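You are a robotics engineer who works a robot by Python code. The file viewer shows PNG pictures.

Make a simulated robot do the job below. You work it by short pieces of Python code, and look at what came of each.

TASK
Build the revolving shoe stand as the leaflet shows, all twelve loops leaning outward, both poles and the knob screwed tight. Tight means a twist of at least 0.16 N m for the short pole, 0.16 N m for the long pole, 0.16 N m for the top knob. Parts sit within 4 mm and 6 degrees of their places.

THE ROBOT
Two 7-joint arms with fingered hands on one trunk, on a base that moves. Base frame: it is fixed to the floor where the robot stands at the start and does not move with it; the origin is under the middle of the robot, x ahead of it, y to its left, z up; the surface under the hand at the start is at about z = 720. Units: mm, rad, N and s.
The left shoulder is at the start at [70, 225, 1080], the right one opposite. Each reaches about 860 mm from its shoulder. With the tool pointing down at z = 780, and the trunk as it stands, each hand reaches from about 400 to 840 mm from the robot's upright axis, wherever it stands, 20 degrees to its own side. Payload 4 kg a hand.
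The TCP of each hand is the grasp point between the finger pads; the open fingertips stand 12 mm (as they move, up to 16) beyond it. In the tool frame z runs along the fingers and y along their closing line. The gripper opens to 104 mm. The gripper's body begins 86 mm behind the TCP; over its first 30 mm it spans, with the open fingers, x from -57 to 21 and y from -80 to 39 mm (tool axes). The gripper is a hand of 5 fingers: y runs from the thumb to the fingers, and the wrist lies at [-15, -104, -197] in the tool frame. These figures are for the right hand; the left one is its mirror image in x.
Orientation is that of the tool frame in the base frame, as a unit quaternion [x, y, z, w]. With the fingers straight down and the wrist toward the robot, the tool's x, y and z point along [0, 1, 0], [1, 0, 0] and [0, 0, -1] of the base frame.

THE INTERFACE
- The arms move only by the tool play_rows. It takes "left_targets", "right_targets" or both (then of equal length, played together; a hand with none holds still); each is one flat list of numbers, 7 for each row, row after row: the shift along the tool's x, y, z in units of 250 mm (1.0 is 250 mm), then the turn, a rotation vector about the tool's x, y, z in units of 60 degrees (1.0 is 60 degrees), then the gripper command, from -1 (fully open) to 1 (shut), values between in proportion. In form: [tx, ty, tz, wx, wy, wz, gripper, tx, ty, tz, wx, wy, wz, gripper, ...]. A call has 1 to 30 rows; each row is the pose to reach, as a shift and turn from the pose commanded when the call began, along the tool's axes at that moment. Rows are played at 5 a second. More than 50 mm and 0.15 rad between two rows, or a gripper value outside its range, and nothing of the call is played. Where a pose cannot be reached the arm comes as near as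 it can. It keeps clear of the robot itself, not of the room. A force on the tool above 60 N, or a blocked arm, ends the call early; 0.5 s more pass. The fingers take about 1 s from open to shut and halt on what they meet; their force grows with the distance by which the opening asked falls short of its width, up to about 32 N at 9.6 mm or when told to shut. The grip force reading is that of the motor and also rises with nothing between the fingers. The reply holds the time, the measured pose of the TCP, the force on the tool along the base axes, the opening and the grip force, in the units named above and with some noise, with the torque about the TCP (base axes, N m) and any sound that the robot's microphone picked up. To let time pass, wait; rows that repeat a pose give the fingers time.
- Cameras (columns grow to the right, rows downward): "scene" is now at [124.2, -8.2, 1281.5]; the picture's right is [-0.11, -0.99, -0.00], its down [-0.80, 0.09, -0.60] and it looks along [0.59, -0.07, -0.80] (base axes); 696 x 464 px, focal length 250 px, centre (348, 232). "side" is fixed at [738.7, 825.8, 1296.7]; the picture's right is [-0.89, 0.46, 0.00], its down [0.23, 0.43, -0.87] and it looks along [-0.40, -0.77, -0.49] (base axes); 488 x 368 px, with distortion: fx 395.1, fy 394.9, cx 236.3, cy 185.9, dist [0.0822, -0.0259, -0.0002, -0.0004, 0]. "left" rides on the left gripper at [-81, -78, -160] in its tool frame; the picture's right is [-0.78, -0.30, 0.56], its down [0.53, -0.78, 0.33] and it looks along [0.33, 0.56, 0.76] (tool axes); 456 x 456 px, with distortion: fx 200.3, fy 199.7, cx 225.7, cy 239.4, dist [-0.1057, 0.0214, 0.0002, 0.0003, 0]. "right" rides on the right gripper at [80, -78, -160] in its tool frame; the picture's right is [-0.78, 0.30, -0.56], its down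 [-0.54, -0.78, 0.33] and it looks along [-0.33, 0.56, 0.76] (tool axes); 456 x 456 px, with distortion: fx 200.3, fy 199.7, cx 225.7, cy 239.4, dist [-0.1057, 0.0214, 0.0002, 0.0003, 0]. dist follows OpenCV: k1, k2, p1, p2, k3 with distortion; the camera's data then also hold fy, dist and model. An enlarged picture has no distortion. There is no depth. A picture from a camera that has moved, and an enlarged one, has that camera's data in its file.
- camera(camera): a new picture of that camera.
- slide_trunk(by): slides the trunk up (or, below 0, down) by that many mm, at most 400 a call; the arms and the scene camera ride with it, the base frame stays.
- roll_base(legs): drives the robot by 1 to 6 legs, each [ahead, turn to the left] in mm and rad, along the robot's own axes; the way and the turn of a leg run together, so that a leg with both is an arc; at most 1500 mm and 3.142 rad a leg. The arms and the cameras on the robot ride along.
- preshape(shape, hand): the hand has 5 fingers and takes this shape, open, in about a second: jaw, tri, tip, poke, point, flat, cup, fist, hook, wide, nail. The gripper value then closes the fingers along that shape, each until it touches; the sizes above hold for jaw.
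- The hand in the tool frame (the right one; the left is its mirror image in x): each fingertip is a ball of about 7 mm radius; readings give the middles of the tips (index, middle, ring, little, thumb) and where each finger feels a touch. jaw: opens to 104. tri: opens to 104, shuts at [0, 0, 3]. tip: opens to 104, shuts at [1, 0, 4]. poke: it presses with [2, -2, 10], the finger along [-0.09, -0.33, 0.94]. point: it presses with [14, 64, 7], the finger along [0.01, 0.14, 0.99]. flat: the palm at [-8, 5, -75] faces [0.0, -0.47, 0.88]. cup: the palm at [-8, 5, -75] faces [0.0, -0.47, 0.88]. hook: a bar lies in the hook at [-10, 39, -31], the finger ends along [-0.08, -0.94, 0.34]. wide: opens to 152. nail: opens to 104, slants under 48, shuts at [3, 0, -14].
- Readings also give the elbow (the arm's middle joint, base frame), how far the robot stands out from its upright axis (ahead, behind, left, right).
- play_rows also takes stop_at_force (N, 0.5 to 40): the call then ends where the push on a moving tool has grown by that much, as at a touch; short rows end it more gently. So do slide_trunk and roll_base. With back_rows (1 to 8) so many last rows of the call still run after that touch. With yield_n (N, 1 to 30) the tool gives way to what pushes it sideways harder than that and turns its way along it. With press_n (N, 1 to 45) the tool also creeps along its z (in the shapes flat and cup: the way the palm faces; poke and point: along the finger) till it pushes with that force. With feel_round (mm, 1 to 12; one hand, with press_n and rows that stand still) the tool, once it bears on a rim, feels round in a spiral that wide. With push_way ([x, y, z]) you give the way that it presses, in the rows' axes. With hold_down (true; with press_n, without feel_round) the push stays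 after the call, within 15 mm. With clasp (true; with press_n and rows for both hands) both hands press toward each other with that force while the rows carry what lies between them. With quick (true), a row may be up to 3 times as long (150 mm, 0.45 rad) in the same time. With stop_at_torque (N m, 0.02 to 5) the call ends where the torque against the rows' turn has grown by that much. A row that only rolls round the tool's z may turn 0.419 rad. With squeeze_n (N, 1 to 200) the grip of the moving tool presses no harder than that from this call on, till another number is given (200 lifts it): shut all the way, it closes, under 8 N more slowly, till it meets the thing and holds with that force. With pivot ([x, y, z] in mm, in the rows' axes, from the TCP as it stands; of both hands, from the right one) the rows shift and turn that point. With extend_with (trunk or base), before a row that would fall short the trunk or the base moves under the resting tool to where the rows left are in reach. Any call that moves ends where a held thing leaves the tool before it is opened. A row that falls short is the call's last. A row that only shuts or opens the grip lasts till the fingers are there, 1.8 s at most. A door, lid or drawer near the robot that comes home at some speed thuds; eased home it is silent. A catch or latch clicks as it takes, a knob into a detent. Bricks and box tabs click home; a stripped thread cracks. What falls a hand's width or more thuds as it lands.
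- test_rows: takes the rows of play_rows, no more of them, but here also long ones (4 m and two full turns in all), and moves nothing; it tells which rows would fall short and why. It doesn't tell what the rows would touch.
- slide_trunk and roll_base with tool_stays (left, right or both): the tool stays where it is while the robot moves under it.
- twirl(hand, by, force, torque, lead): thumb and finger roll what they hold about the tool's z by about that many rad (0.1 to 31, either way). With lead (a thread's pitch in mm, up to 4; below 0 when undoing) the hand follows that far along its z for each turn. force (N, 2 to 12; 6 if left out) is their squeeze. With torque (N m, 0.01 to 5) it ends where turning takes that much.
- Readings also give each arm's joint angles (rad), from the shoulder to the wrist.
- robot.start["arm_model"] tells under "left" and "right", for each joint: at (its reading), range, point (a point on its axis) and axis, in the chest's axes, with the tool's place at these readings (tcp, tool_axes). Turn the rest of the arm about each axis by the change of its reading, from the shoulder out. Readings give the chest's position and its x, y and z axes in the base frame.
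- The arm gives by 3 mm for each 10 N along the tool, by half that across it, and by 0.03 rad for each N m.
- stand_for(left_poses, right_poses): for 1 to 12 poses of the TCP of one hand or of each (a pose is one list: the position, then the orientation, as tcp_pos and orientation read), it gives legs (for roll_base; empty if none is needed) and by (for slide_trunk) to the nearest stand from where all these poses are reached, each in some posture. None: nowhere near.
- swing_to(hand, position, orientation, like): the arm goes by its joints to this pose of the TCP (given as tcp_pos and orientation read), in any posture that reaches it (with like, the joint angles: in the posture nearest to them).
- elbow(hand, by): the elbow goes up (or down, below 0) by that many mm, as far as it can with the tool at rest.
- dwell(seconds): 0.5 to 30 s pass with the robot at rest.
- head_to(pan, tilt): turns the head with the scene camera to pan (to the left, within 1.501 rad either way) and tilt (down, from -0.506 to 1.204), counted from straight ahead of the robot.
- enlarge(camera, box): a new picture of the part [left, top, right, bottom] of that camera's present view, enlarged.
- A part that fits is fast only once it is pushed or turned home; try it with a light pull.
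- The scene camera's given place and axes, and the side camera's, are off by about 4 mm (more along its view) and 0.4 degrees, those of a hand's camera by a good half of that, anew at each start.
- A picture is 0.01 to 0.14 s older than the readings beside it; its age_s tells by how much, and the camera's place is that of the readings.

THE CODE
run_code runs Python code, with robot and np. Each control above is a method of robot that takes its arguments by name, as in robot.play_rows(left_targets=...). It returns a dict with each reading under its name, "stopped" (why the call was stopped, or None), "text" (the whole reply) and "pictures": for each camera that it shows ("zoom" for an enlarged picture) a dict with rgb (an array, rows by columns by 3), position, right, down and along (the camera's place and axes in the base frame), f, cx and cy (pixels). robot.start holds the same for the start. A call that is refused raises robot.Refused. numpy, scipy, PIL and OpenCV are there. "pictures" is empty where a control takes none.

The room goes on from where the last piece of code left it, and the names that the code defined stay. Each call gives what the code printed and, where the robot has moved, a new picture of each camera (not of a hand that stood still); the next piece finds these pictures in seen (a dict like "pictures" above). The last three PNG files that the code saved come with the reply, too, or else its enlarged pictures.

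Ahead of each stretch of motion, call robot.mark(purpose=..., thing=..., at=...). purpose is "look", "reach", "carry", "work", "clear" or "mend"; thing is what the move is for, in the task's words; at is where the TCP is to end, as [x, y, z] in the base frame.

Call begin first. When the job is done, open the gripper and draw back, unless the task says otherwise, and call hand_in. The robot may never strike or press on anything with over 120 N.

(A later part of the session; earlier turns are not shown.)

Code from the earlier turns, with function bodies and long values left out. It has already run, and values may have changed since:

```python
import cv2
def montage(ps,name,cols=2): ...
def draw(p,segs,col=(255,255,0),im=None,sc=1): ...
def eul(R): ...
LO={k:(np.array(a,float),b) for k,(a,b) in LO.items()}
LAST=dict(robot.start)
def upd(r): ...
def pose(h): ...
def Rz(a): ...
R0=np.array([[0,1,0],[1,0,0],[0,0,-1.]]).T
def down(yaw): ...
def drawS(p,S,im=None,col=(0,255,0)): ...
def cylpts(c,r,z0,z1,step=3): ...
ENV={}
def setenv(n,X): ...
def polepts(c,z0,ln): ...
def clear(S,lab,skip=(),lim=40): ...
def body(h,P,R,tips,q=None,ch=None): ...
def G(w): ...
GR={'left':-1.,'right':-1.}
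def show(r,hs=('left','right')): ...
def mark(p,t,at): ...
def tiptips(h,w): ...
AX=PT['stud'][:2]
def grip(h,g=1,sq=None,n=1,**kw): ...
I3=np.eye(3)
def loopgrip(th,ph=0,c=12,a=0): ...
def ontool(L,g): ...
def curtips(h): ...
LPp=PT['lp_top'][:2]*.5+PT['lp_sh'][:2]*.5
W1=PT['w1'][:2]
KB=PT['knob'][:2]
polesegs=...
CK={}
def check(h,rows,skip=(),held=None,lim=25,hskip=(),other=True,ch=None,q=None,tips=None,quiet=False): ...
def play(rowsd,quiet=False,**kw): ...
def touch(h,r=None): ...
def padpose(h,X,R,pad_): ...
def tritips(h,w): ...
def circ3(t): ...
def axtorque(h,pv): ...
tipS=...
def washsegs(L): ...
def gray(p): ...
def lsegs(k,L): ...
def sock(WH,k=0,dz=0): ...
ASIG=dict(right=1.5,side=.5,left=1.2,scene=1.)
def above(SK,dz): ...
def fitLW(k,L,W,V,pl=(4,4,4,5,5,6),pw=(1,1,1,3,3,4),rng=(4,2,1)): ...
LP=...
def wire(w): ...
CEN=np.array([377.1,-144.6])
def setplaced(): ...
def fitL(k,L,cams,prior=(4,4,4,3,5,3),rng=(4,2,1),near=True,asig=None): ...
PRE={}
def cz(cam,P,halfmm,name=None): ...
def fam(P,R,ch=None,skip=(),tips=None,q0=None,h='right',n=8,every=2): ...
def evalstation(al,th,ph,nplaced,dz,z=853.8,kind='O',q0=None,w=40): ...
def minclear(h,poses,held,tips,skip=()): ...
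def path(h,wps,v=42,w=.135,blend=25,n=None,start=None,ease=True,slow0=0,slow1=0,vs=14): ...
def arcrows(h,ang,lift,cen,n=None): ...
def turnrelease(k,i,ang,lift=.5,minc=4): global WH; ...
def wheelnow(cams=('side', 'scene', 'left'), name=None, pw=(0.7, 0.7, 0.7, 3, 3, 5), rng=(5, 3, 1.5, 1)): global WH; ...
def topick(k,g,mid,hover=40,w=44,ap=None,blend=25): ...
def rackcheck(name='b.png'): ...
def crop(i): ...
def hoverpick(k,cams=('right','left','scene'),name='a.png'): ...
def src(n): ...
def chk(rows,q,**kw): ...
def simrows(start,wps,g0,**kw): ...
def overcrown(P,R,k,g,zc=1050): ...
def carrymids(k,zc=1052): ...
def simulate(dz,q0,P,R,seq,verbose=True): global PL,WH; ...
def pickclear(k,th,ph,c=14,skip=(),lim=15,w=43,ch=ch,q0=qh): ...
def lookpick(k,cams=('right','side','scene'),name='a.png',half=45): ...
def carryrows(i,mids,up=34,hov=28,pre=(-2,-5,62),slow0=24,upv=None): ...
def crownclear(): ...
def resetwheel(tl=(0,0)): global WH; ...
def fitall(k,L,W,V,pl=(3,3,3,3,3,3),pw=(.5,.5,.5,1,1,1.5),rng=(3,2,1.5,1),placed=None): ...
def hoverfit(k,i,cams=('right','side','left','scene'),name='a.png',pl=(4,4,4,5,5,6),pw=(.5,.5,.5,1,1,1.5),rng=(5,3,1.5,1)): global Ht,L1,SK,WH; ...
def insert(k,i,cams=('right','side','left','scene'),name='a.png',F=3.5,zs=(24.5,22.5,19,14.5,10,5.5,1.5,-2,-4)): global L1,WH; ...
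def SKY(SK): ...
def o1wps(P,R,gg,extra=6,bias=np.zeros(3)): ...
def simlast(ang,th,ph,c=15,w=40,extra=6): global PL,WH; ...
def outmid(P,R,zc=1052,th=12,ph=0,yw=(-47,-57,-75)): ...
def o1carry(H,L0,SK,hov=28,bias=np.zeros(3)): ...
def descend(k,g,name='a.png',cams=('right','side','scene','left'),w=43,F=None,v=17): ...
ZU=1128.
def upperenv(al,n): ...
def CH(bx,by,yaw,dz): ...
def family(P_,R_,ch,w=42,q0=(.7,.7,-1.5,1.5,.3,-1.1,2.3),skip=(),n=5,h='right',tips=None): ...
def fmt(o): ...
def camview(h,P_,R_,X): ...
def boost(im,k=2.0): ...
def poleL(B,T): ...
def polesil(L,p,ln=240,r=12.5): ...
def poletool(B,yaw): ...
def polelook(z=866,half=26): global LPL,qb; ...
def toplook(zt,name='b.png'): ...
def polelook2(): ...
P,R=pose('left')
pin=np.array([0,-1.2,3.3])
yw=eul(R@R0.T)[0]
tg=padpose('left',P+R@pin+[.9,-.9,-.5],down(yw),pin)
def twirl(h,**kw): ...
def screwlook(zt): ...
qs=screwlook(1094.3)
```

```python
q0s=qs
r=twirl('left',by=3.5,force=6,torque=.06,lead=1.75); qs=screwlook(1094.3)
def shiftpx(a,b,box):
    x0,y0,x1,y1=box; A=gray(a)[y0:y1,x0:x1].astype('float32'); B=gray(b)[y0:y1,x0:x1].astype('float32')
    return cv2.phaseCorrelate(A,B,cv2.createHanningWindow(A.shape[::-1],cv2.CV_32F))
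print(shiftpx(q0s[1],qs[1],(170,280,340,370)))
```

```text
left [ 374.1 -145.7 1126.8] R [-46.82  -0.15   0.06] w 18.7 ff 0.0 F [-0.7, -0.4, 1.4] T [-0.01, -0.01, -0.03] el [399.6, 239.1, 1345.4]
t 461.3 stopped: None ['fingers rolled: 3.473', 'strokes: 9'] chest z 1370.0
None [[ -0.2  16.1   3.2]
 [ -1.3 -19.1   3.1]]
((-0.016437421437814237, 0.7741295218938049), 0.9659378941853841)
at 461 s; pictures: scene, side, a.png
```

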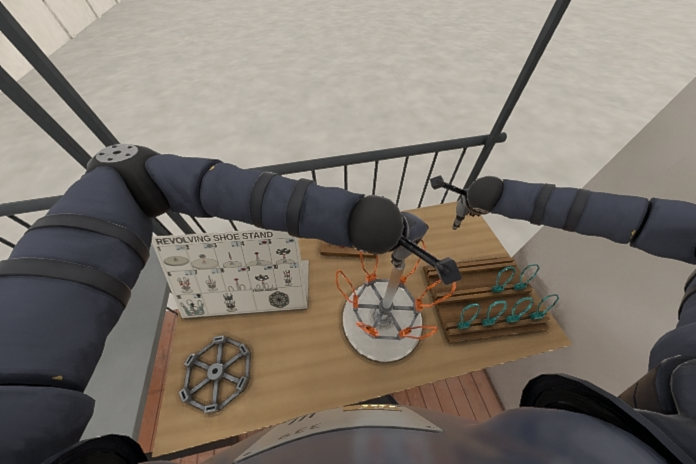

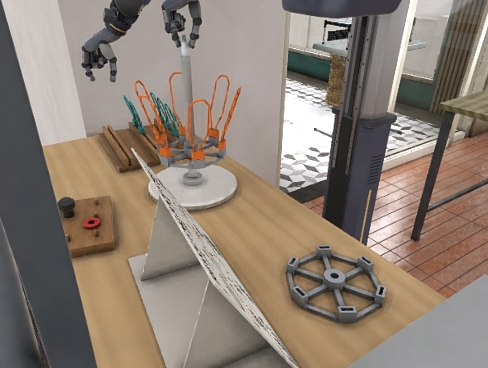

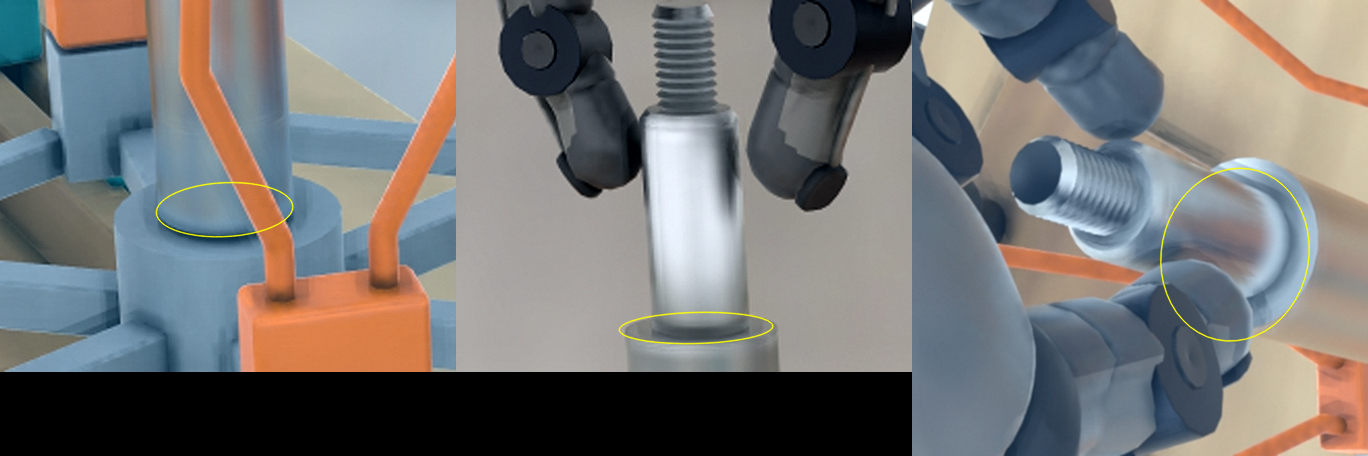

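```python
setenv('lp',polepts(AX,854.3,239.5))
P,R=pose('left'); axp=P+R@np.array([-.4,-1.5,0]); print(axp)
zt=1093.8-8+3.3
tg=padpose('left',np.r_[axp[:2],zt],down(-40),[0.2,-1.6,0])
off=np.r_[axp[:2]-AX,0]; print(clear(*body('left',tg[0]-off,tg[1],tritips('left',40)),lim=20))
mark('reach','long pole',tg[0])
r=play({'left':path('left',[(P+[0,0,26],down(-44),G(40))],v=25)},quiet=True)
r=upd(robot.preshape(shape='tri',hand='left')); GR['left']=G(LAST['left_width'])
r=play({'left':path('left',[(tg[0]+[0,0,22],tg[1],G(56)),(tg[0],tg[1],G(42))],v=24,blend=8)}); print(curtips('left'),touch('left'))
qs=[cz(c,np.r_[AX,1100],48) for c in ('side','left','scene')]; montage([crop(q['rgb']) for q in qs],'a.png',3)
```

```text
[ 372.78 -144.88 1126.8 ]
{'lp': (3.9, 'th')}
left [ 374.1 -146.5 1089.4] R [-40.1    0.2   -0.16] w 44.0 ff 6.9 F [-0.3, 0.4, 0.3] T [-0.01, 0.01, 0.01] el [395.5, 227.8, 1322.0]
t 464.8 stopped: None ["left joints allow a turn about the tool's z of: [2.793, -1.396]"] chest z 1369.9
[[ -9.   28.9   5. ]
 [  8.7  28.    3.8]
 [ 24.7  -7.4 -55.6]
 [ 36.2  -7.8 -61.9]
 [  0.4 -28.9   3. ]] None
at 465 s; pictures: scene, left, side, a.png
```

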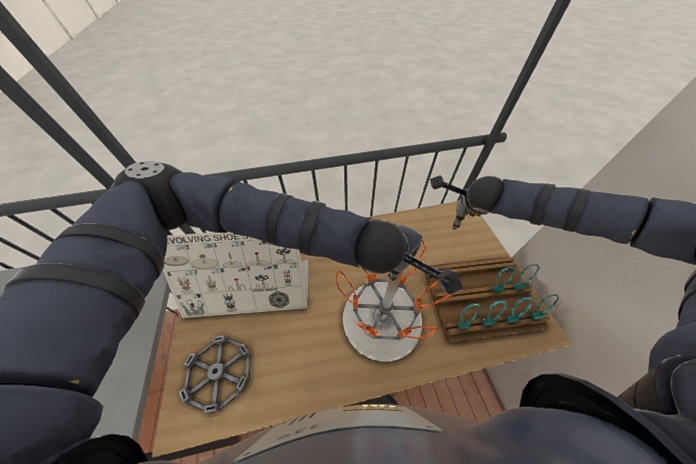

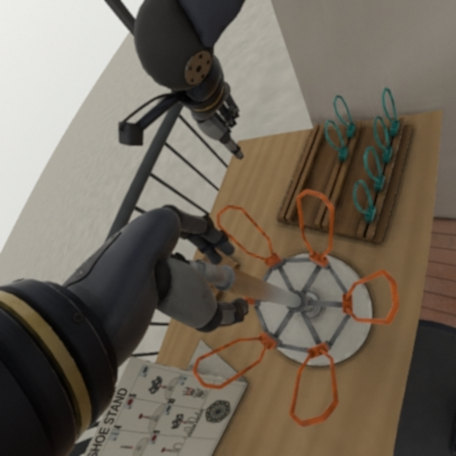

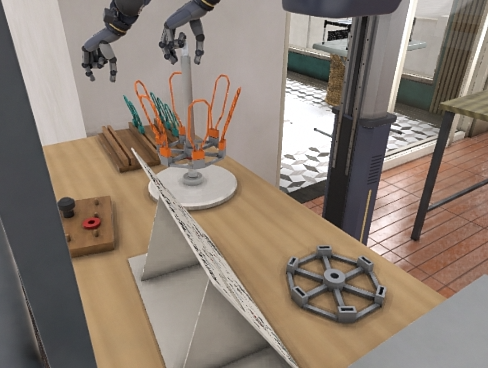

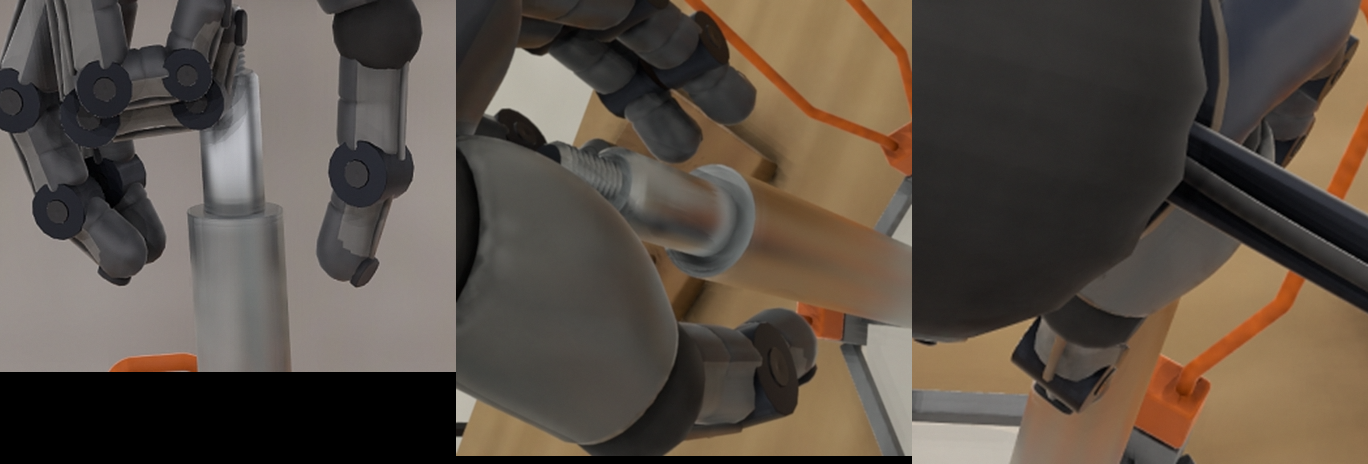

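```python
grip('left',1,18,n=2); print(touch('left')); t=curtips('left'); print(t); c=circ3(t); print('axis in tool',c)
pv=np.r_[c,3.5]; print(axtorque('left',pv))
```

```text
left [ 373.9 -146.4 1089.6] R [-40.1    0.2   -0.16] w 14.8 ff 14.7 F [-0.6, 0.3, 0.6] T [-0.01, -0.02, -0.01] el [395.5, 227.8, 1322.0]
t 466.9 stopped: None ["left joints allow a turn about the tool's z of: [2.793, -1.396]"] chest z 1369.9
[-9.6, 13.7, 3.9] [0.0, -18.1, 2.8]
[[-6.2, 9.6, 4.4], [7.0, 11.4, 4.0], None, None, [0.1, -12.9, 3.1]]
[[ -9.6  13.7   3.9]
 [  9.2  15.    4. ]
 [ 25.1  -6.7 -62.3]
 [ 35.9  -7.3 -68.1]
 [  0.  -18.1   2.8]]
axis in tool [ 0.83 -0.5 ]
-0.010613596007767387
at 467 s; pictures: scene, left, side
```

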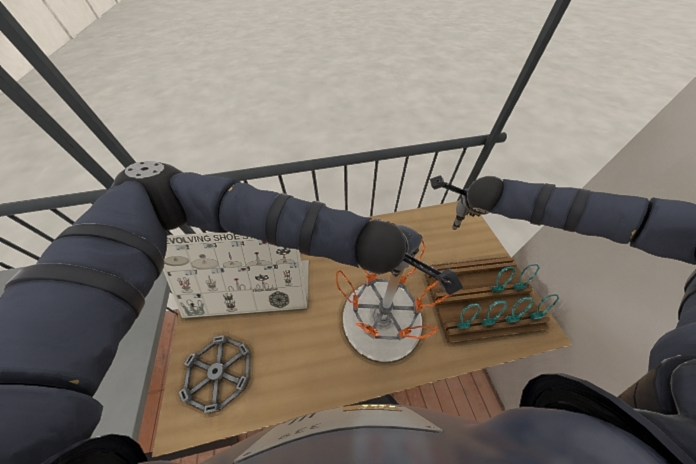

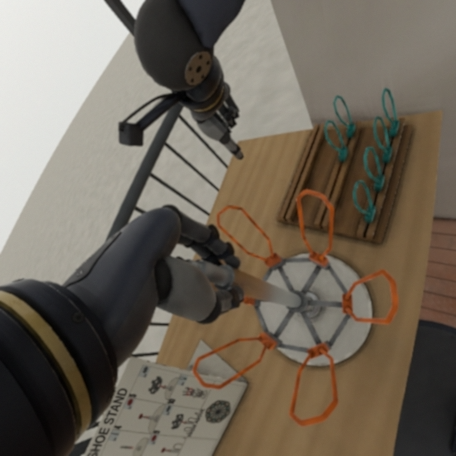

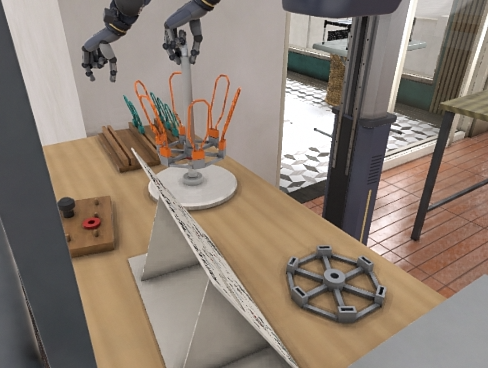

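```python
def stepturn(h,pv,n,step=.05,goal=.22,ax=(0,0,1),thmax=5.5,Fmax=6):
    t0=np.array(LAST[h+'_fingertips'])[4]
    for i in range(n):
        r=upd(robot.play_rows(**{h+'_targets':[0,0,0]+[float(a*step/np.radians(60)) for a in ax]+[float(GR[h])]},pivot=[float(v) for v in pv]))
        tq=axtorque(h,pv); f=np.array(LAST[h+'_fingertips'])
        print(i,'t',LAST['clock'],'yaw',round(eul(pose(h)[1]@R0.T)[0],1),'tq',round(tq,3),'F',LAST[h+'_contact_force'],'ff',LAST[h+'_finger_force'],'idx',f[0],'mid',f[1],'th',f[4],r['stopped'] or '',[l for l in r['text'].split('\n') if 'sound' in l or 'heard' in l])
        if tq>=goal or r['stopped'] or np.linalg.norm(f[4]-t0)>thmax or np.linalg.norm(LAST[h+'_contact_force'])>Fmax: break
    return r
pv=np.array([.4,-.8,3.5]); mark('work','long pole',pose('left')[0])
r=stepturn('left',pv,10,step=.07,goal=.24)
qs=[cz(c,np.r_[AX,1100],48) for c in ('side','left')]; montage([crop(q['rgb']) for q in qs],'a.png',3)
```

```text
0 t 467.6 yaw -43.7 tq -0.031 F [-1.0, -0.3, 0.0] ff 17.8 idx [-9.6 13.7  3.9] mid [ 9.2 15.   4. ] th [ -1.  -16.9   2.7]  []
1 t 468.2 yaw -47.8 tq 0.06 F [-0.5, 0.0, 1.6] ff 17.9 idx [-8.6 11.6  3.9] mid [ 8.9 13.8  4.1] th [ -1.  -16.9   2.7]  []
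2 t 468.7 yaw -51.7 tq 0.12 F [-0.6, 0.6, -0.2] ff 18.1 idx [-8.6 11.6  3.9] mid [ 8.9 13.8  4.1] th [ -2.  -17.5   2.1]  []
3 t 469.3 yaw -55.7 tq 0.139 F [-0.8, 0.1, 0.0] ff 18.1 idx [-9.2 12.5  3.7] mid [ 8.9 13.8  4.1] th [ -2.  -17.5   2.1]  []
4 t 469.9 yaw -59.5 tq 0.169 F [-1.4, 1.5, -0.7] ff 18.0 idx [-9.2 12.5  3.7] mid [ 8.9 13.8  4.1] th [ -2.  -17.5   2.1]  []
5 t 470.5 yaw -63.8 tq 0.218 F [-1.8, 0.9, -1.0] ff 18.2 idx [-9.2 12.5  3.7] mid [10.4 14.1  4.1] th [ -2.  -17.5   2.1]  []
6 t 470.9 yaw -67.5 tq 0.269 F [-0.6, 0.1, 0.6] ff 18.3 idx [-9.2 12.5  3.7] mid [10.4 14.1  4.1] th [ -2.  -17.5   2.1]  []
at 471 s; pictures: scene, left, side, a.png
```

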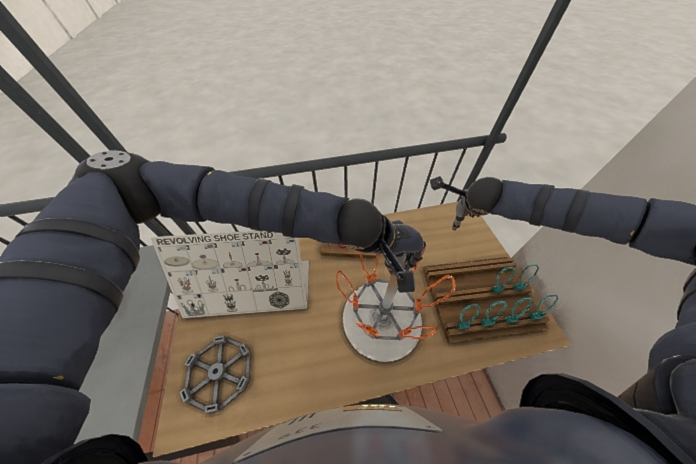

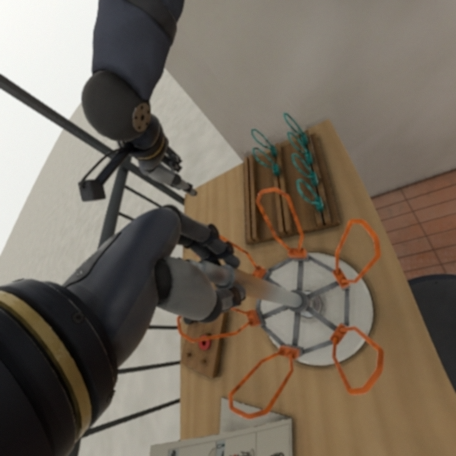

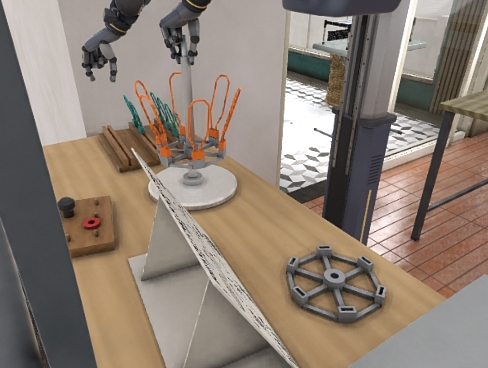

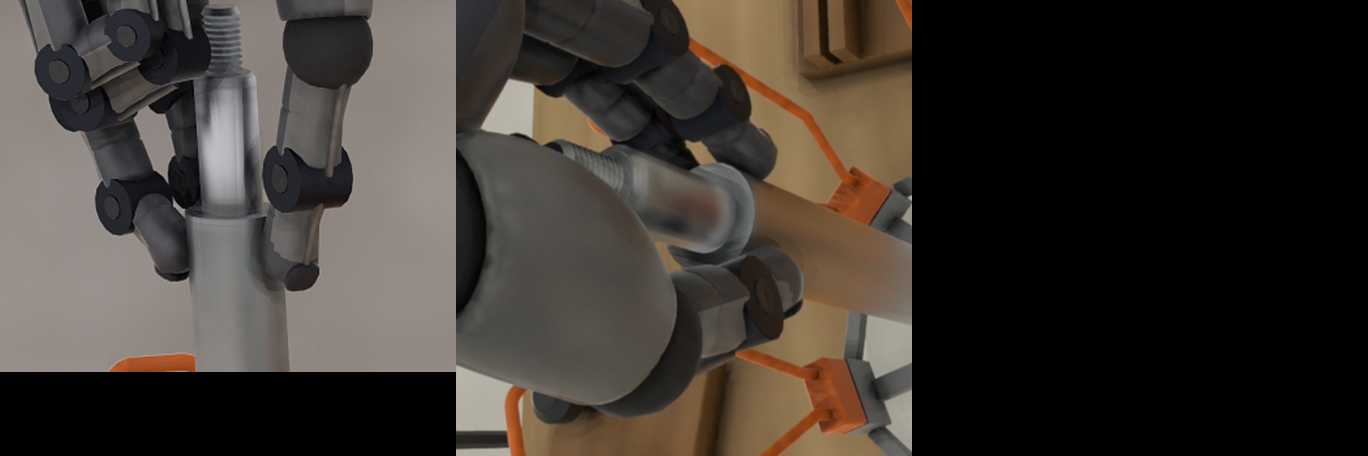

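```python
mark('clear','long pole',pose('left')[0]+[0,0,90])
grip('left',G(56))
print(ENV['knob'].data.min(0),ENV['knob'].data.max(0))
setenv('pegs',np.concatenate([cylpts(c,4.6,744.5,761) for c in ((662,-67),(649.5,-136.4),(676.4,7),LPp)]))
for h,q0 in (('right',LAST['right_joint angles']),('left',LAST['left_joint angles'])):
  for dz in (150,190):
    for yaw in (-45,-30,-15,0,15):
        o=family(np.r_[W1,755.],down(yaw),CH(0,0,0,dz),w=50,q0=q0,h=h,skip=('block','w1','table'),n=3); print(h,dz,yaw,fmt(o))
qs=[cz(c,np.r_[W1,752],50) for c in ('scene','side','left')]; montage([crop(draw(q,washsegs((np.r_[W1,753.2],I3)))) for q in qs],'a.png',3)
```

```text
left [ 374.2 -144.3 1088.4] R [-67.85   0.11   0.02] w 55.8 ff 0.1 F [-0.3, -0.2, 0.4] T [0.01, 0.0, -0.01] el [398.2, 257.8, 1342.1]
t 472.4 stopped: None ["left joints allow a turn about the tool's z of: [2.269, -1.92]"] chest z 1372.8
[-9.0, 35.4, 4.1] [-0.2, -36.5, 3.4]
[ 700.24 -132.54  744.  ] [739.24 -93.54 792.  ]
right 150 -45 -157:0.11/-29lp -150:0.13/-34lp -141:0.13/-36lp -133:0.11/-35lp
right 150 -30 -194:0.30/-54lp -166:0.35/-44pO3 -133:0.33/-44pO3 -102:0.27/-47lp
right 150 -15 -206:0.41/-33lp -168:0.46/-38pO3 -126:0.44/-43pO3 -87:0.23/-47pO3
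right 150 0 -207:0.49/-41pO3 -165:0.54/-42pO3 -118:0.51/-40pO3 -76:0.18/-37pO3
right 150 15 -199:0.55/-40pO6 -156:0.59/-28pO3 -109:0.54/-28pO3 -69:0.10/-28pO3
right 190 -45 
right 190 -30 -180:0.17/-42lp -171:0.19/-50lp -161:0.19/-52lp -151:0.16/-43lp
right 190 -15 -206:0.33/-53lp -181:0.37/-36lp -152:0.35/-41pO3 -126:0.20/-46pO3
right 190 0 -211:0.42/-38pO3 -179:0.46/-41pO3 -145:0.43/-40pO3 -114:0.14/-38pO3
right 190 15 -204:0.48/-42pO3 -171:0.50/-36pO3 -136:0.46/-35pO3 -107:0.04/-34pO3
left 150 -45 -161:0.25/-15leaflet -149:0.27/-17leaflet -137:0.26/-16leaflet -127:0.23/-14leaflet
left 150 -30 -177:0.31/1leaflet -152:0.33/-0leaflet -125:0.31/2leaflet -104:0.16/6leaflet
left 150 -15 -186:0.28/20pegs -158:0.31/20pegs -126:0.29/20pegs -99:0.15/20pegs
left 150 0 -183:0.21/14pegs -160:0.24/14pegs -133:0.22/14pegs -108:0.16/14pegs
left 150 15 -159:0.06/0pO4 -151:0.08/7pO4 -141:0.07/7pegs -132:0.04/7pegs
left 190 -45 
left 190 -30 
left 190 -15 -163:0.09/20pegs -163:0.09/20pegs -163:0.09/20pegs -163:0.09/20pegs
left 190 0 
left 190 15
at 472 s; pictures: scene, left, side, a.png
```

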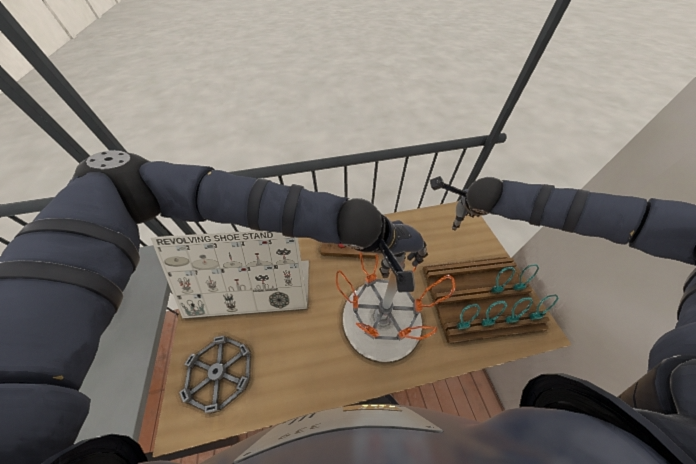

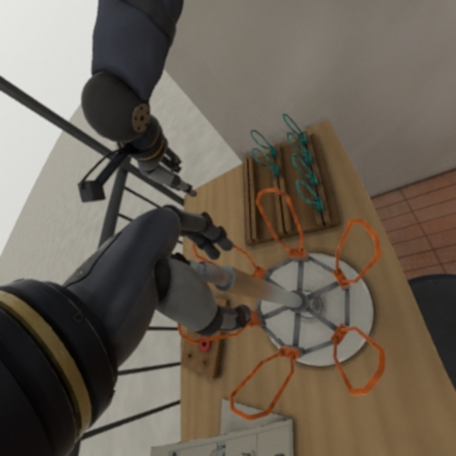

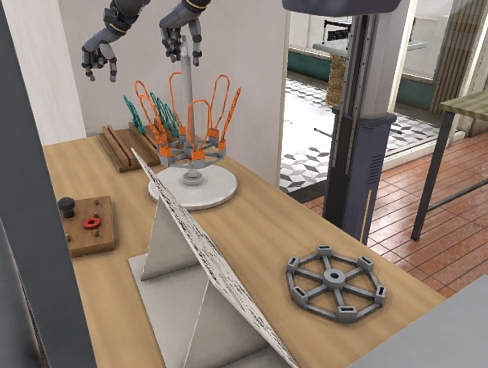

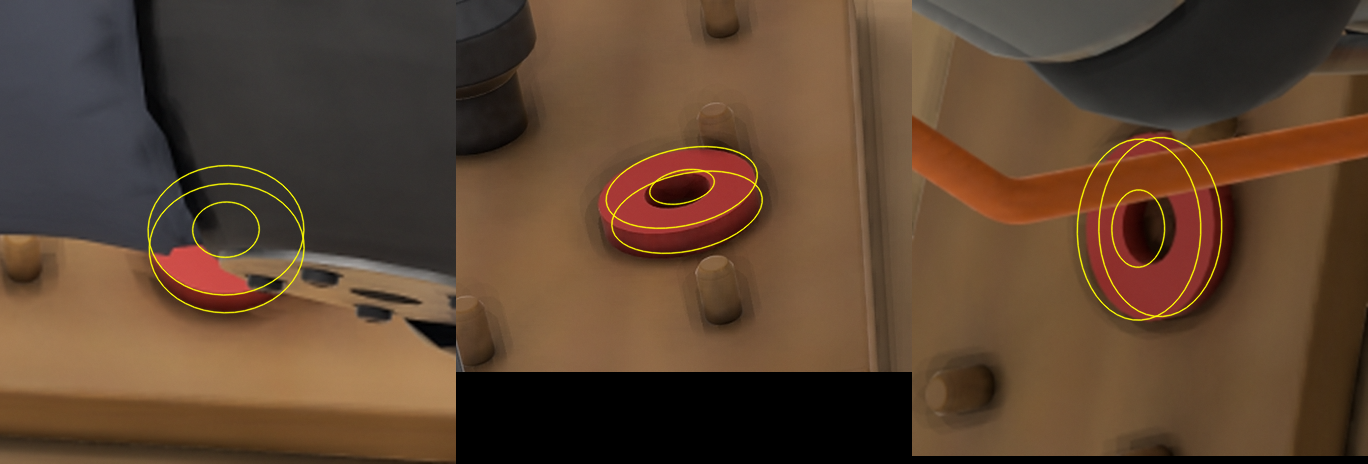

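```python
print([l for l in r['text'].split('\n') if 'stands out' in l or 'robot x' in l or 'trunk' in l])
sv=dict(ENV); upperenv(107,5); L=sock((np.r_[CEN,ZU],Rz(107)),0); setenv('pU0',LP['T']@L[1].T+L[0])
def best(o): 
    if not o: return 'none'
    a=max(o,key=lambda v:min(v[1]*60,v[2][0])); return '%d:%.2f/%.0f%s'%(a[0],a[1],a[2][0],a[2][1])
qL=LAST['left_joint angles']
for b in (-15,-22,-30):
    for dz in (170,230):
        print('knob',b,dz,[(yaw,best(family(np.r_[KB,778.],down(yaw),CH(0,0,b,dz),q0=qL,h='left',tips=tritips('left',60),skip=('block','knob','table','w1'),n=3))) for yaw in (-60,-45,-30,-15)])
    print('washer',b,[(yaw,best(family(np.r_[W1,755.],down(yaw),CH(0,0,b,290),w=50,q0=qL,h='left',skip=('block','w1','table')+tuple(k for k in ENV if 'U' in k),n=3))) for yaw in (-35,-20,-5)])
    for dz in (300,335,365):
        print(' teal',b,dz,[(k,best(family(*ontool(LO[k],loopgrip(32,0,13)),CH(0,0,b,dz),skip=['rack']+[n for n in ENV if n[0]=='T'],n=3))) for k in ('T1','T4','T5','T6')])
ENV.clear(); ENV.update(sv)
```

```text
['trunk travel left (down, up): [-866.0, 74.0]', 'robot x, y, heading: [0.4, -1.0, -0.0]', 'stands out: [592.0, 270.0, 322.0, 580.0]']
knob -15 170 [(-60, 'none'), (-45, '-154:0.25/27pegs'), (-30, '-158:0.46/28pegs'), (-15, '-151:0.44/30')]
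knob -15 230 [(-60, 'none'), (-45, 'none'), (-30, 'none'), (-15, 'none')]
washer -15 [(-35, 'none'), (-20, 'none'), (-5, 'none')]
 teal -15 300 [('T1', '-286:0.38/30'), ('T4', '-238:0.48/30'), ('T5', '-268:0.56/30'), ('T6', '-255:0.66/30')]
 teal -15 335 [('T1', '-301:0.38/30'), ('T4', '-267:0.52/30'), ('T5', '-280:0.49/30'), ('T6', '-267:0.55/30')]
 teal -15 365 [('T1', '-313:0.36/30'), ('T4', '-289:0.54/30'), ('T5', '-289:0.39/30'), ('T6', 'none')]
knob -22 170 [(-60, '-116:0.39/24leaflet'), (-45, '-102:0.47/27pegs'), (-30, '-121:0.73/28pegs'), (-15, '-192:0.65/30')]
knob -22 230 [(-60, 'none'), (-45, 'none'), (-30, '-163:0.39/28pegs'), (-15, '-196:0.41/30')]
washer -22 [(-35, '-186:0.12/4leaflet'), (-20, '-235:0.49/18knob'), (-5, '-241:0.47/16pegs')]
 teal -22 300 [('T1', '-293:0.43/30'), ('T4', '-250:0.59/30'), ('T5', '-280:0.68/30'), ('T6', '-263:0.70/30')]
 teal -22 335 [('T1', '-304:0.38/30'), ('T4', '-268:0.53/30'), ('T5', '-286:0.59/30'), ('T6', '-260:0.31/30')]
 teal -22 365 [('T1', '-315:0.36/30'), ('T4', '-287:0.51/30'), ('T5', '-285:0.40/30'), ('T6', 'none')]
knob -30 170 [(-60, '-99:0.57/25leaflet'), (-45, '-91:0.53/27pegs'), (-30, '-108:0.72/28pegs'), (-15, '-119:0.80/30')]
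knob -30 230 [(-60, '-148:0.42/30'), (-45, '-150:0.64/27pegs'), (-30, '-179:0.74/28pegs'), (-15, '-210:0.76/30')]
washer -30 [(-35, '-167:0.32/-2leaflet'), (-20, '-167:0.35/18knob'), (-5, '-247:0.75/16pegs')]
 teal -30 300 [('T1', '-306:0.55/30'), ('T4', '-267:0.80/30'), ('T5', '-283:0.70/30'), ('T6', '-255:0.45/30')]
 teal -30 335 [('T1', '-313:0.48/30'), ('T4', '-278:0.71/30'), ('T5', '-281:0.55/30'), ('T6', 'none')]
 teal -30 365 [('T1', '-318:0.40/30'), ('T4', '-281:0.42/30'), ('T5', 'none'), ('T6', 'none')]
at 472 s; pictures: none, as the robot has not moved
```

```python
sv=dict(ENV)
def fmt2(o): return ' '.join('%d:%.2f/%.0f'%(a,m,c[0]) for a,m,c,q in o[::3])
for b,dz in ((-24,335),):
  ch=CH(0,0,b,dz)
  for al in (20,50,80,110):
    W=upperenv(al,5)
    for th in (25,38):
        gg=loopgrip(th,0,13); P_,R_=ontool(sock(W,0),gg)
        print(al,th,'seat',fmt2(family(P_,R_,ch,skip=('whU','lp'),n=6)))
        print('       +150',fmt2(family(P_+[0,0,150],R_,ch,skip=('whU','lp'),n=6)))
ENV.clear(); ENV.update(sv)
```

```text
20 25 seat -117:0.02/19 -117:0.02/19 -116:0.02/20 22:0.05/20 38:0.02/20
       +150 40:0.02/30 40:0.02/30 40:0.02/30 180:0.16/30 265:0.12/30
20 38 seat -308:0.19/-28 -284:0.13/-26 -195:0.04/-39 -68:0.06/-3 -55:0.02/-3
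       +150 13:0.02/30 13:0.02/30 13:0.02/30 94:0.02/30 94:0.02/30
50 25 seat -306:0.12/-20 -272:0.19/-29 -165:0.25/-6 -18:0.46/20 125:0.05/20
       +150 -76:0.02/30 -76:0.02/30 -73:0.03/30 79:0.42/30 220:0.38/30
50 38 seat -320:0.31/-22 -291:0.37/-23 -185:0.37/-10 -41:0.31/-3 41:0.02/-3
       +150 -262:0.02/-4 -101:0.18/30 56:0.29/30 205:0.07/30
80 25 seat -316:0.27/-5 -262:0.33/-12 -139:0.33/13 10:0.33/20 139:0.21/20
       +150 -199:0.02/26 -186:0.06/30 -56:0.29/30 100:0.29/30 235:0.29/30
80 38 seat -323:0.31/-20 -262:0.31/-15 -147:0.31/-5 -16:0.31/-3 96:0.02/-3
       +150 -266:0.05/-1 -205:0.22/30 -71:0.22/30 79:0.22/30 204:0.22/30
110 25 seat -299:0.32/6 -205:0.32/12 -75:0.32/20 47:0.32/20 123:0.21/20
       +150 -230:0.02/13 -150:0.28/30 -10:0.28/30 133:0.28/30 251:0.28/30
110 38 seat -283:0.38/-14 -180:0.38/-4 -61:0.38/-3 24:0.38/-3 65:0.28/-3
       +150 -248:0.19/27 -154:0.30/30 -18:0.30/30 118:0.30/30 195:0.30/30
at 472 s; pictures: none, as the robot has not moved
```

```python
P,R=pose('left')
rl=path('left',[(P+[0,0,82],R,G(60)),((445,-100,1190),down(-50))],blend=20,slow0=10,vs=22)
ok=check('left',rl,tips=tritips('left',56)); q=CK['left']['q']
for b in (-8,-16,-24): print(b,check('left',[rl[-1]],q=q,ch=CH(0,0,b,290),other=False,tips=tritips('left',60))); q=CK['left']['q']
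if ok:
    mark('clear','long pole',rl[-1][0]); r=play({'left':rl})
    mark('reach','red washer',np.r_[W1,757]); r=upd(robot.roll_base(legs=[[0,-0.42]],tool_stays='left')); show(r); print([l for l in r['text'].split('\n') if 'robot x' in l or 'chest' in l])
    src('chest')
```

```text
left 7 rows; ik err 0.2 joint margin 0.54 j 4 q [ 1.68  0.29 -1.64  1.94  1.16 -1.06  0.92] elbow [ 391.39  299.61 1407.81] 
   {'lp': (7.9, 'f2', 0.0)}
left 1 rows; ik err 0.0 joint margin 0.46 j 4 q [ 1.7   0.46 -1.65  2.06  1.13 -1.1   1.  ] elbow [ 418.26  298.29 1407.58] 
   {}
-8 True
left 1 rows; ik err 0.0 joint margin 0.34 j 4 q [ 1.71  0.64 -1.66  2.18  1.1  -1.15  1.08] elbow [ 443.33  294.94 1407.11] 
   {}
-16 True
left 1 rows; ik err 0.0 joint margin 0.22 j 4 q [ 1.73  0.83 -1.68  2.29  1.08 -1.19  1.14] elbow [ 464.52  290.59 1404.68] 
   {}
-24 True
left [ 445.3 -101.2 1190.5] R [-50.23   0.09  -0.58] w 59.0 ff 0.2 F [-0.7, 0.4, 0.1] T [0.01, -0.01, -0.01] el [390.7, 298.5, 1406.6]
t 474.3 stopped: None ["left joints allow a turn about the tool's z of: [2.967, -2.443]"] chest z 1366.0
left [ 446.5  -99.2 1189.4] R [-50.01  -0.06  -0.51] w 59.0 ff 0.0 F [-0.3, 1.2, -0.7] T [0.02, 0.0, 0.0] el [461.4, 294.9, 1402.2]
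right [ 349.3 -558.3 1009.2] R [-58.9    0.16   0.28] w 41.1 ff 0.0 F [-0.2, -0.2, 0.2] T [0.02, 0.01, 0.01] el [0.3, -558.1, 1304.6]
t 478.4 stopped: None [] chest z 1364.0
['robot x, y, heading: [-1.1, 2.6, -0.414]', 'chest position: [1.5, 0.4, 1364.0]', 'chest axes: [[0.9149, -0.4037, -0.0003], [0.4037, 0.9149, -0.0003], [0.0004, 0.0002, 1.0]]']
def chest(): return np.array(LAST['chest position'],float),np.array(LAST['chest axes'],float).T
at 478 s; pictures: scene, right, left, side
```

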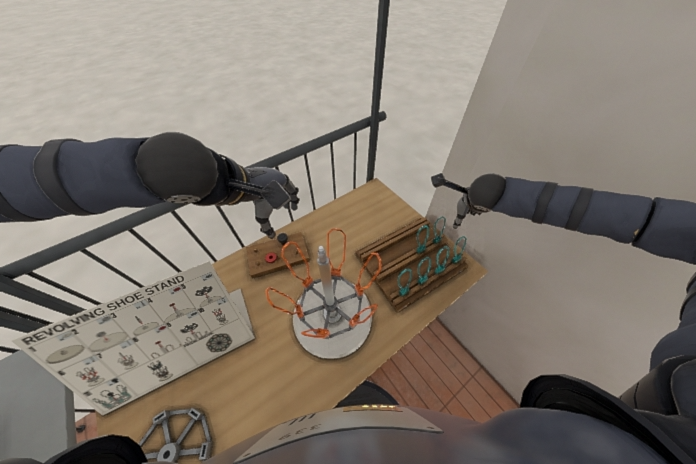

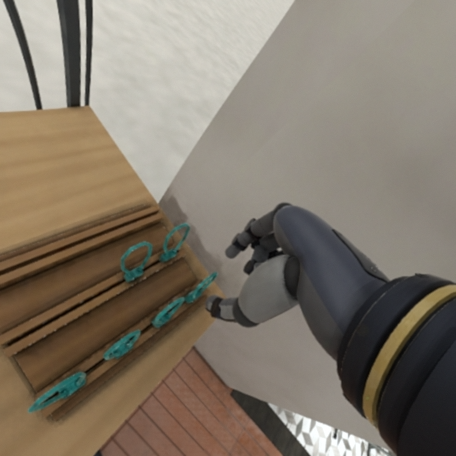

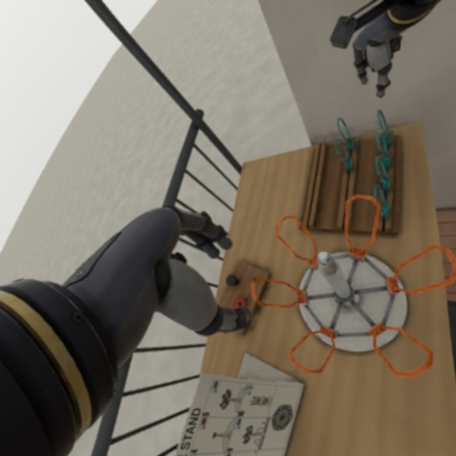

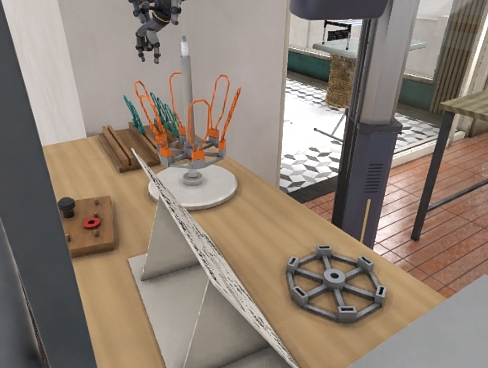

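```python
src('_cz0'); print(PRE,ASIG)
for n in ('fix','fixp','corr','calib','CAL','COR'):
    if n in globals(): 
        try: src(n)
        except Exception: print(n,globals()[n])
LPM=(np.r_[AX,853.8],I3)
qs=[cz('scene',np.r_[W1,752],60),cz('scene',np.r_[AX,1120],50),cz('scene',[313,-420,790],70),cz('left',np.r_[W1,752],60),cz('left',np.r_[AX,1120],50),cz('right',[313,-420,790],70)]
sg=washsegs((np.r_[W1,753.2],I3))+polesegs(LPM,240)+lsegs('T1',LO['T1'])+lsegs('T2',LO['T2'])
montage([crop(draw(q,sg)) for q in qs],'a.png',3)
```

```text
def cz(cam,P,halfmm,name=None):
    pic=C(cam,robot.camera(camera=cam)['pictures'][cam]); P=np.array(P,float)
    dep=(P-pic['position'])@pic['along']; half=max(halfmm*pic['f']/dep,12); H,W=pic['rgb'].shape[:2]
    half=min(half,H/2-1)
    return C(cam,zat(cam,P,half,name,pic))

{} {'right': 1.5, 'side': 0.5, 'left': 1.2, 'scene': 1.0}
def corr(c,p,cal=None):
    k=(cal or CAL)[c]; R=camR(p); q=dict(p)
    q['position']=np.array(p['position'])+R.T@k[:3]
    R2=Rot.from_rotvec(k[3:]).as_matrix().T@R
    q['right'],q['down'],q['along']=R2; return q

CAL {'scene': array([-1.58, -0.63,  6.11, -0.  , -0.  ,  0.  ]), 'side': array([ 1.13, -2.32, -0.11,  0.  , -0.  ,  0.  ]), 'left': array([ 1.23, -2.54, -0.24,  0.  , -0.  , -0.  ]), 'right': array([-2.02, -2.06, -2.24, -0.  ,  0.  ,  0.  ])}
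at 478 s; pictures: a.png
```

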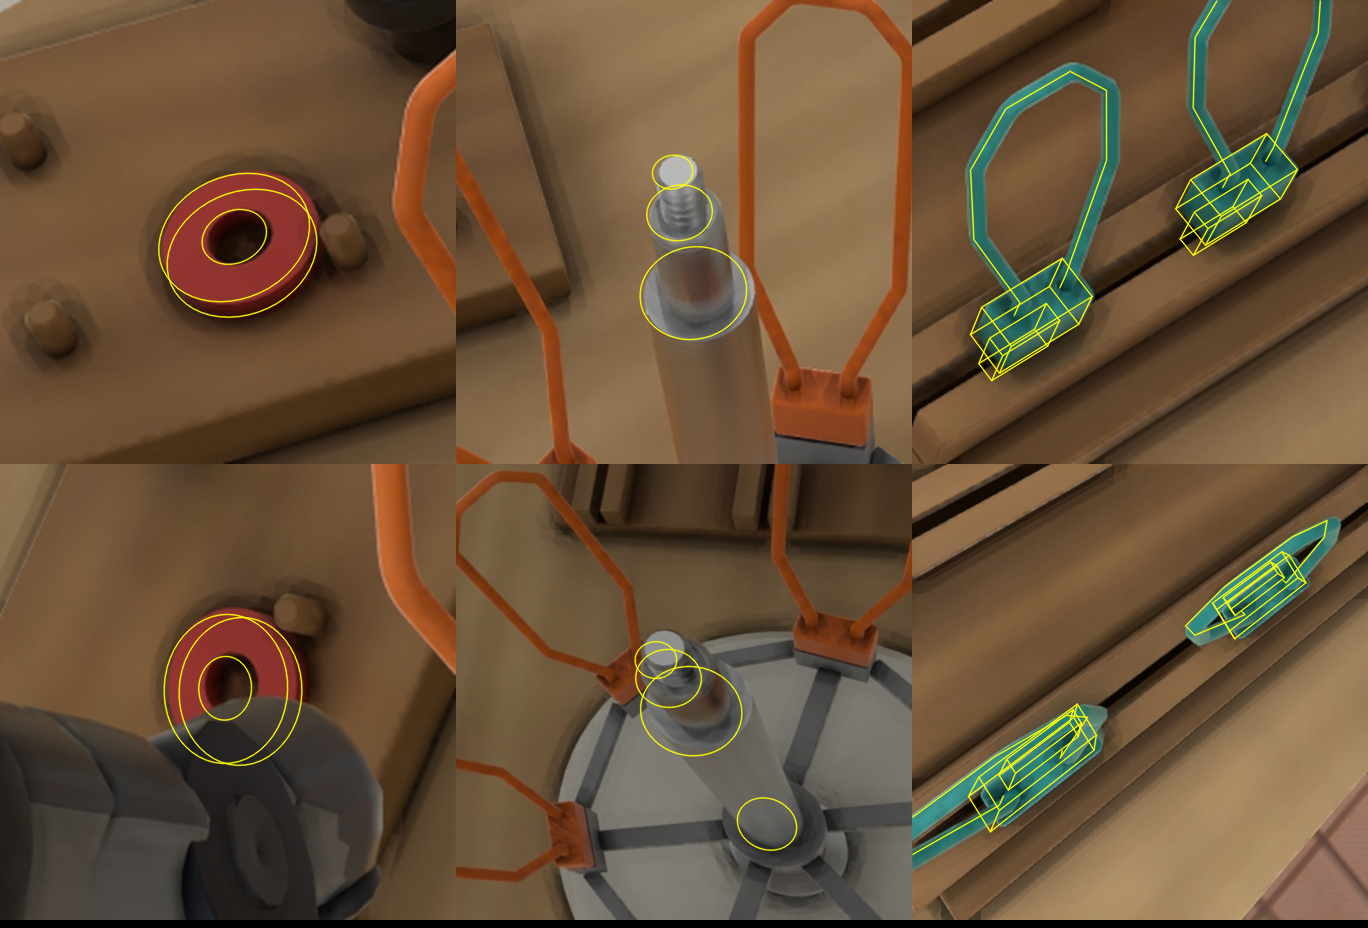

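```python
RW=down(-12); Pw=np.r_[W1+[.3,-.4],744.5+11+30]
wl=[((560,-70,1150),down(-30),G(70)),((655,-48,980),down(-14),G(54)),(Pw,RW,G(50))]
rl=path('left',wl,blend=30); ok=check('left',rl,tips=tiptips('left',56))
q=CK['left']['q']; check('left',[(np.r_[W1,752],RW,0)],q=q,tips=tiptips('left',50))
if ok:
    r=upd(robot.preshape(shape='nail',hand='left')); GR['left']=G(LAST['left_width']); print(LAST['left_width'],curtips('left'))
    r=play({'left':path('left',wl,blend=30)}); print(curtips('left'))
    qs=[cz(c,np.r_[W1,770],55) for c in ('left','side','scene')]
    montage([crop(drawS(q,tipS('left'),draw(q,washsegs((np.r_[W1,753.2],I3))))) for q in qs],'a.png',3)
```

```text
left 14 rows; ik err 0.2 joint margin 0.25 j 4 q [ 1.    0.4  -1.86  0.86  0.52 -0.56  1.53] elbow [ 437.32  175.52 1189.79] 
   {}
left 1 rows; ik err 0.2 joint margin 0.61 j 4 q [ 0.93  0.3  -1.86  0.64  0.54 -0.45  1.5 ] elbow [ 419.76  147.83 1166.53] 
   {'table': (21.0, 'f0', 0.0), 'block': (-3.5, 'f0', 0.0), 'knob': (23.3, 'f0', 0.0), 'w1': (3.5, 'th', 0.0), 'pegs': (18.4, 'th', 0.0)}
92.3 [[  0.4  58.3   2.2]
 [  8.8  -3.8 -44.8]
 [ 25.2  -7.6 -54.7]
 [ 35.7  -7.4 -61.8]
 [  0.  -59.1   2.3]]
left [677.5 -43.2 785.5] R [-12.09  -0.18  -0.14] w 45.0 ff 0.1 F [-0.1, 0.1, -0.1] T [-0.01, -0.02, 0.01] el [435.5, 176.0, 1188.3]
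t 482.6 stopped: None ["left joints allow a turn about the tool's z of: [1.047, -0.873]"] chest z 1364.3
[[ -0.8  27.4 -12.9]
 [ 10.1  -4.6 -48.7]
 [ 24.8  -7.2 -56.5]
 [ 36.1  -7.7 -62.8]
 [  0.  -29.  -12.9]]
at 483 s; pictures: scene, left, side, a.png
```

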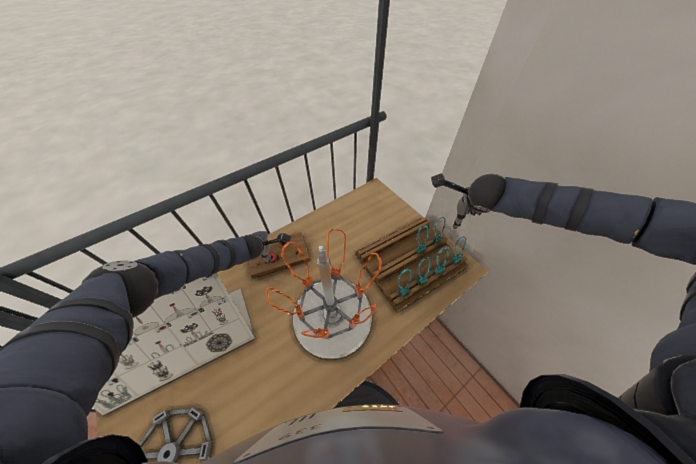

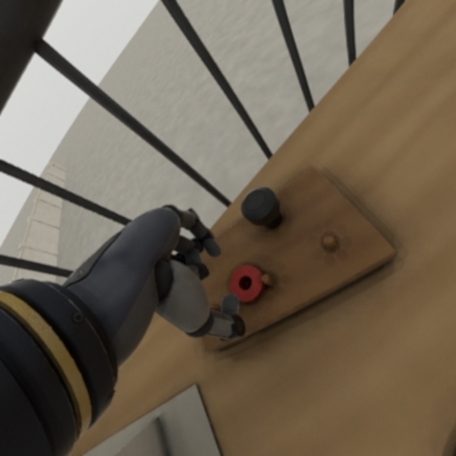

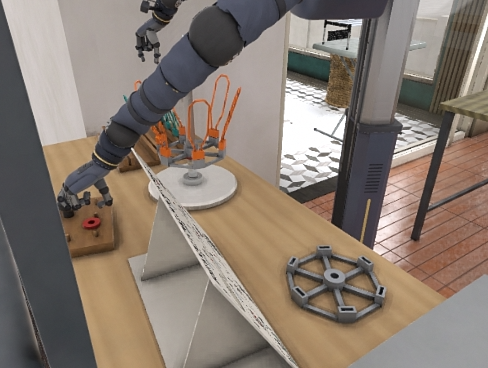

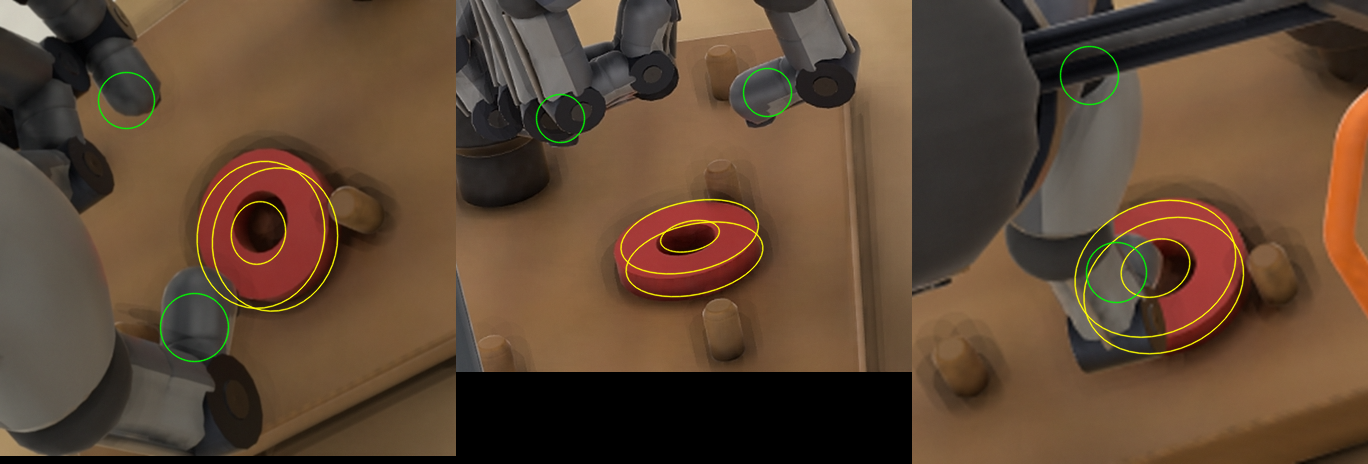

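```python
P,R=pose('left')
r=play({'left':path('left',[(np.r_[W1+[1.0,-.5],763],RW,-.16)],v=12)}); print(curtips('left'))
qs=[cz(c,np.r_[W1,760],55) for c in ('left','side','scene')]
montage([crop(drawS(q,tipS('left'),draw(q,washsegs((np.r_[W1,753.2],I3))))) for q in qs],'a.png',3)
```

```text
left [678.  -45.  763.3] R [-12.09   0.32  -0.03] w 59.6 ff 0.1 F [-0.2, 0.4, 1.1] T [-0.02, 0.02, 0.01] el [424.2, 157.3, 1175.0]
t 483.8 stopped: None ["left joints allow a turn about the tool's z of: [0.349, -0.698]"] chest z 1364.0
[[ -0.4  37.   -5.8]
 [  8.7  -4.2 -46.6]
 [ 24.7  -6.9 -55.9]
 [ 37.4  -7.8 -61.9]
 [  0.2 -38.2  -5.2]]
at 484 s; pictures: scene, left, side, a.png
```

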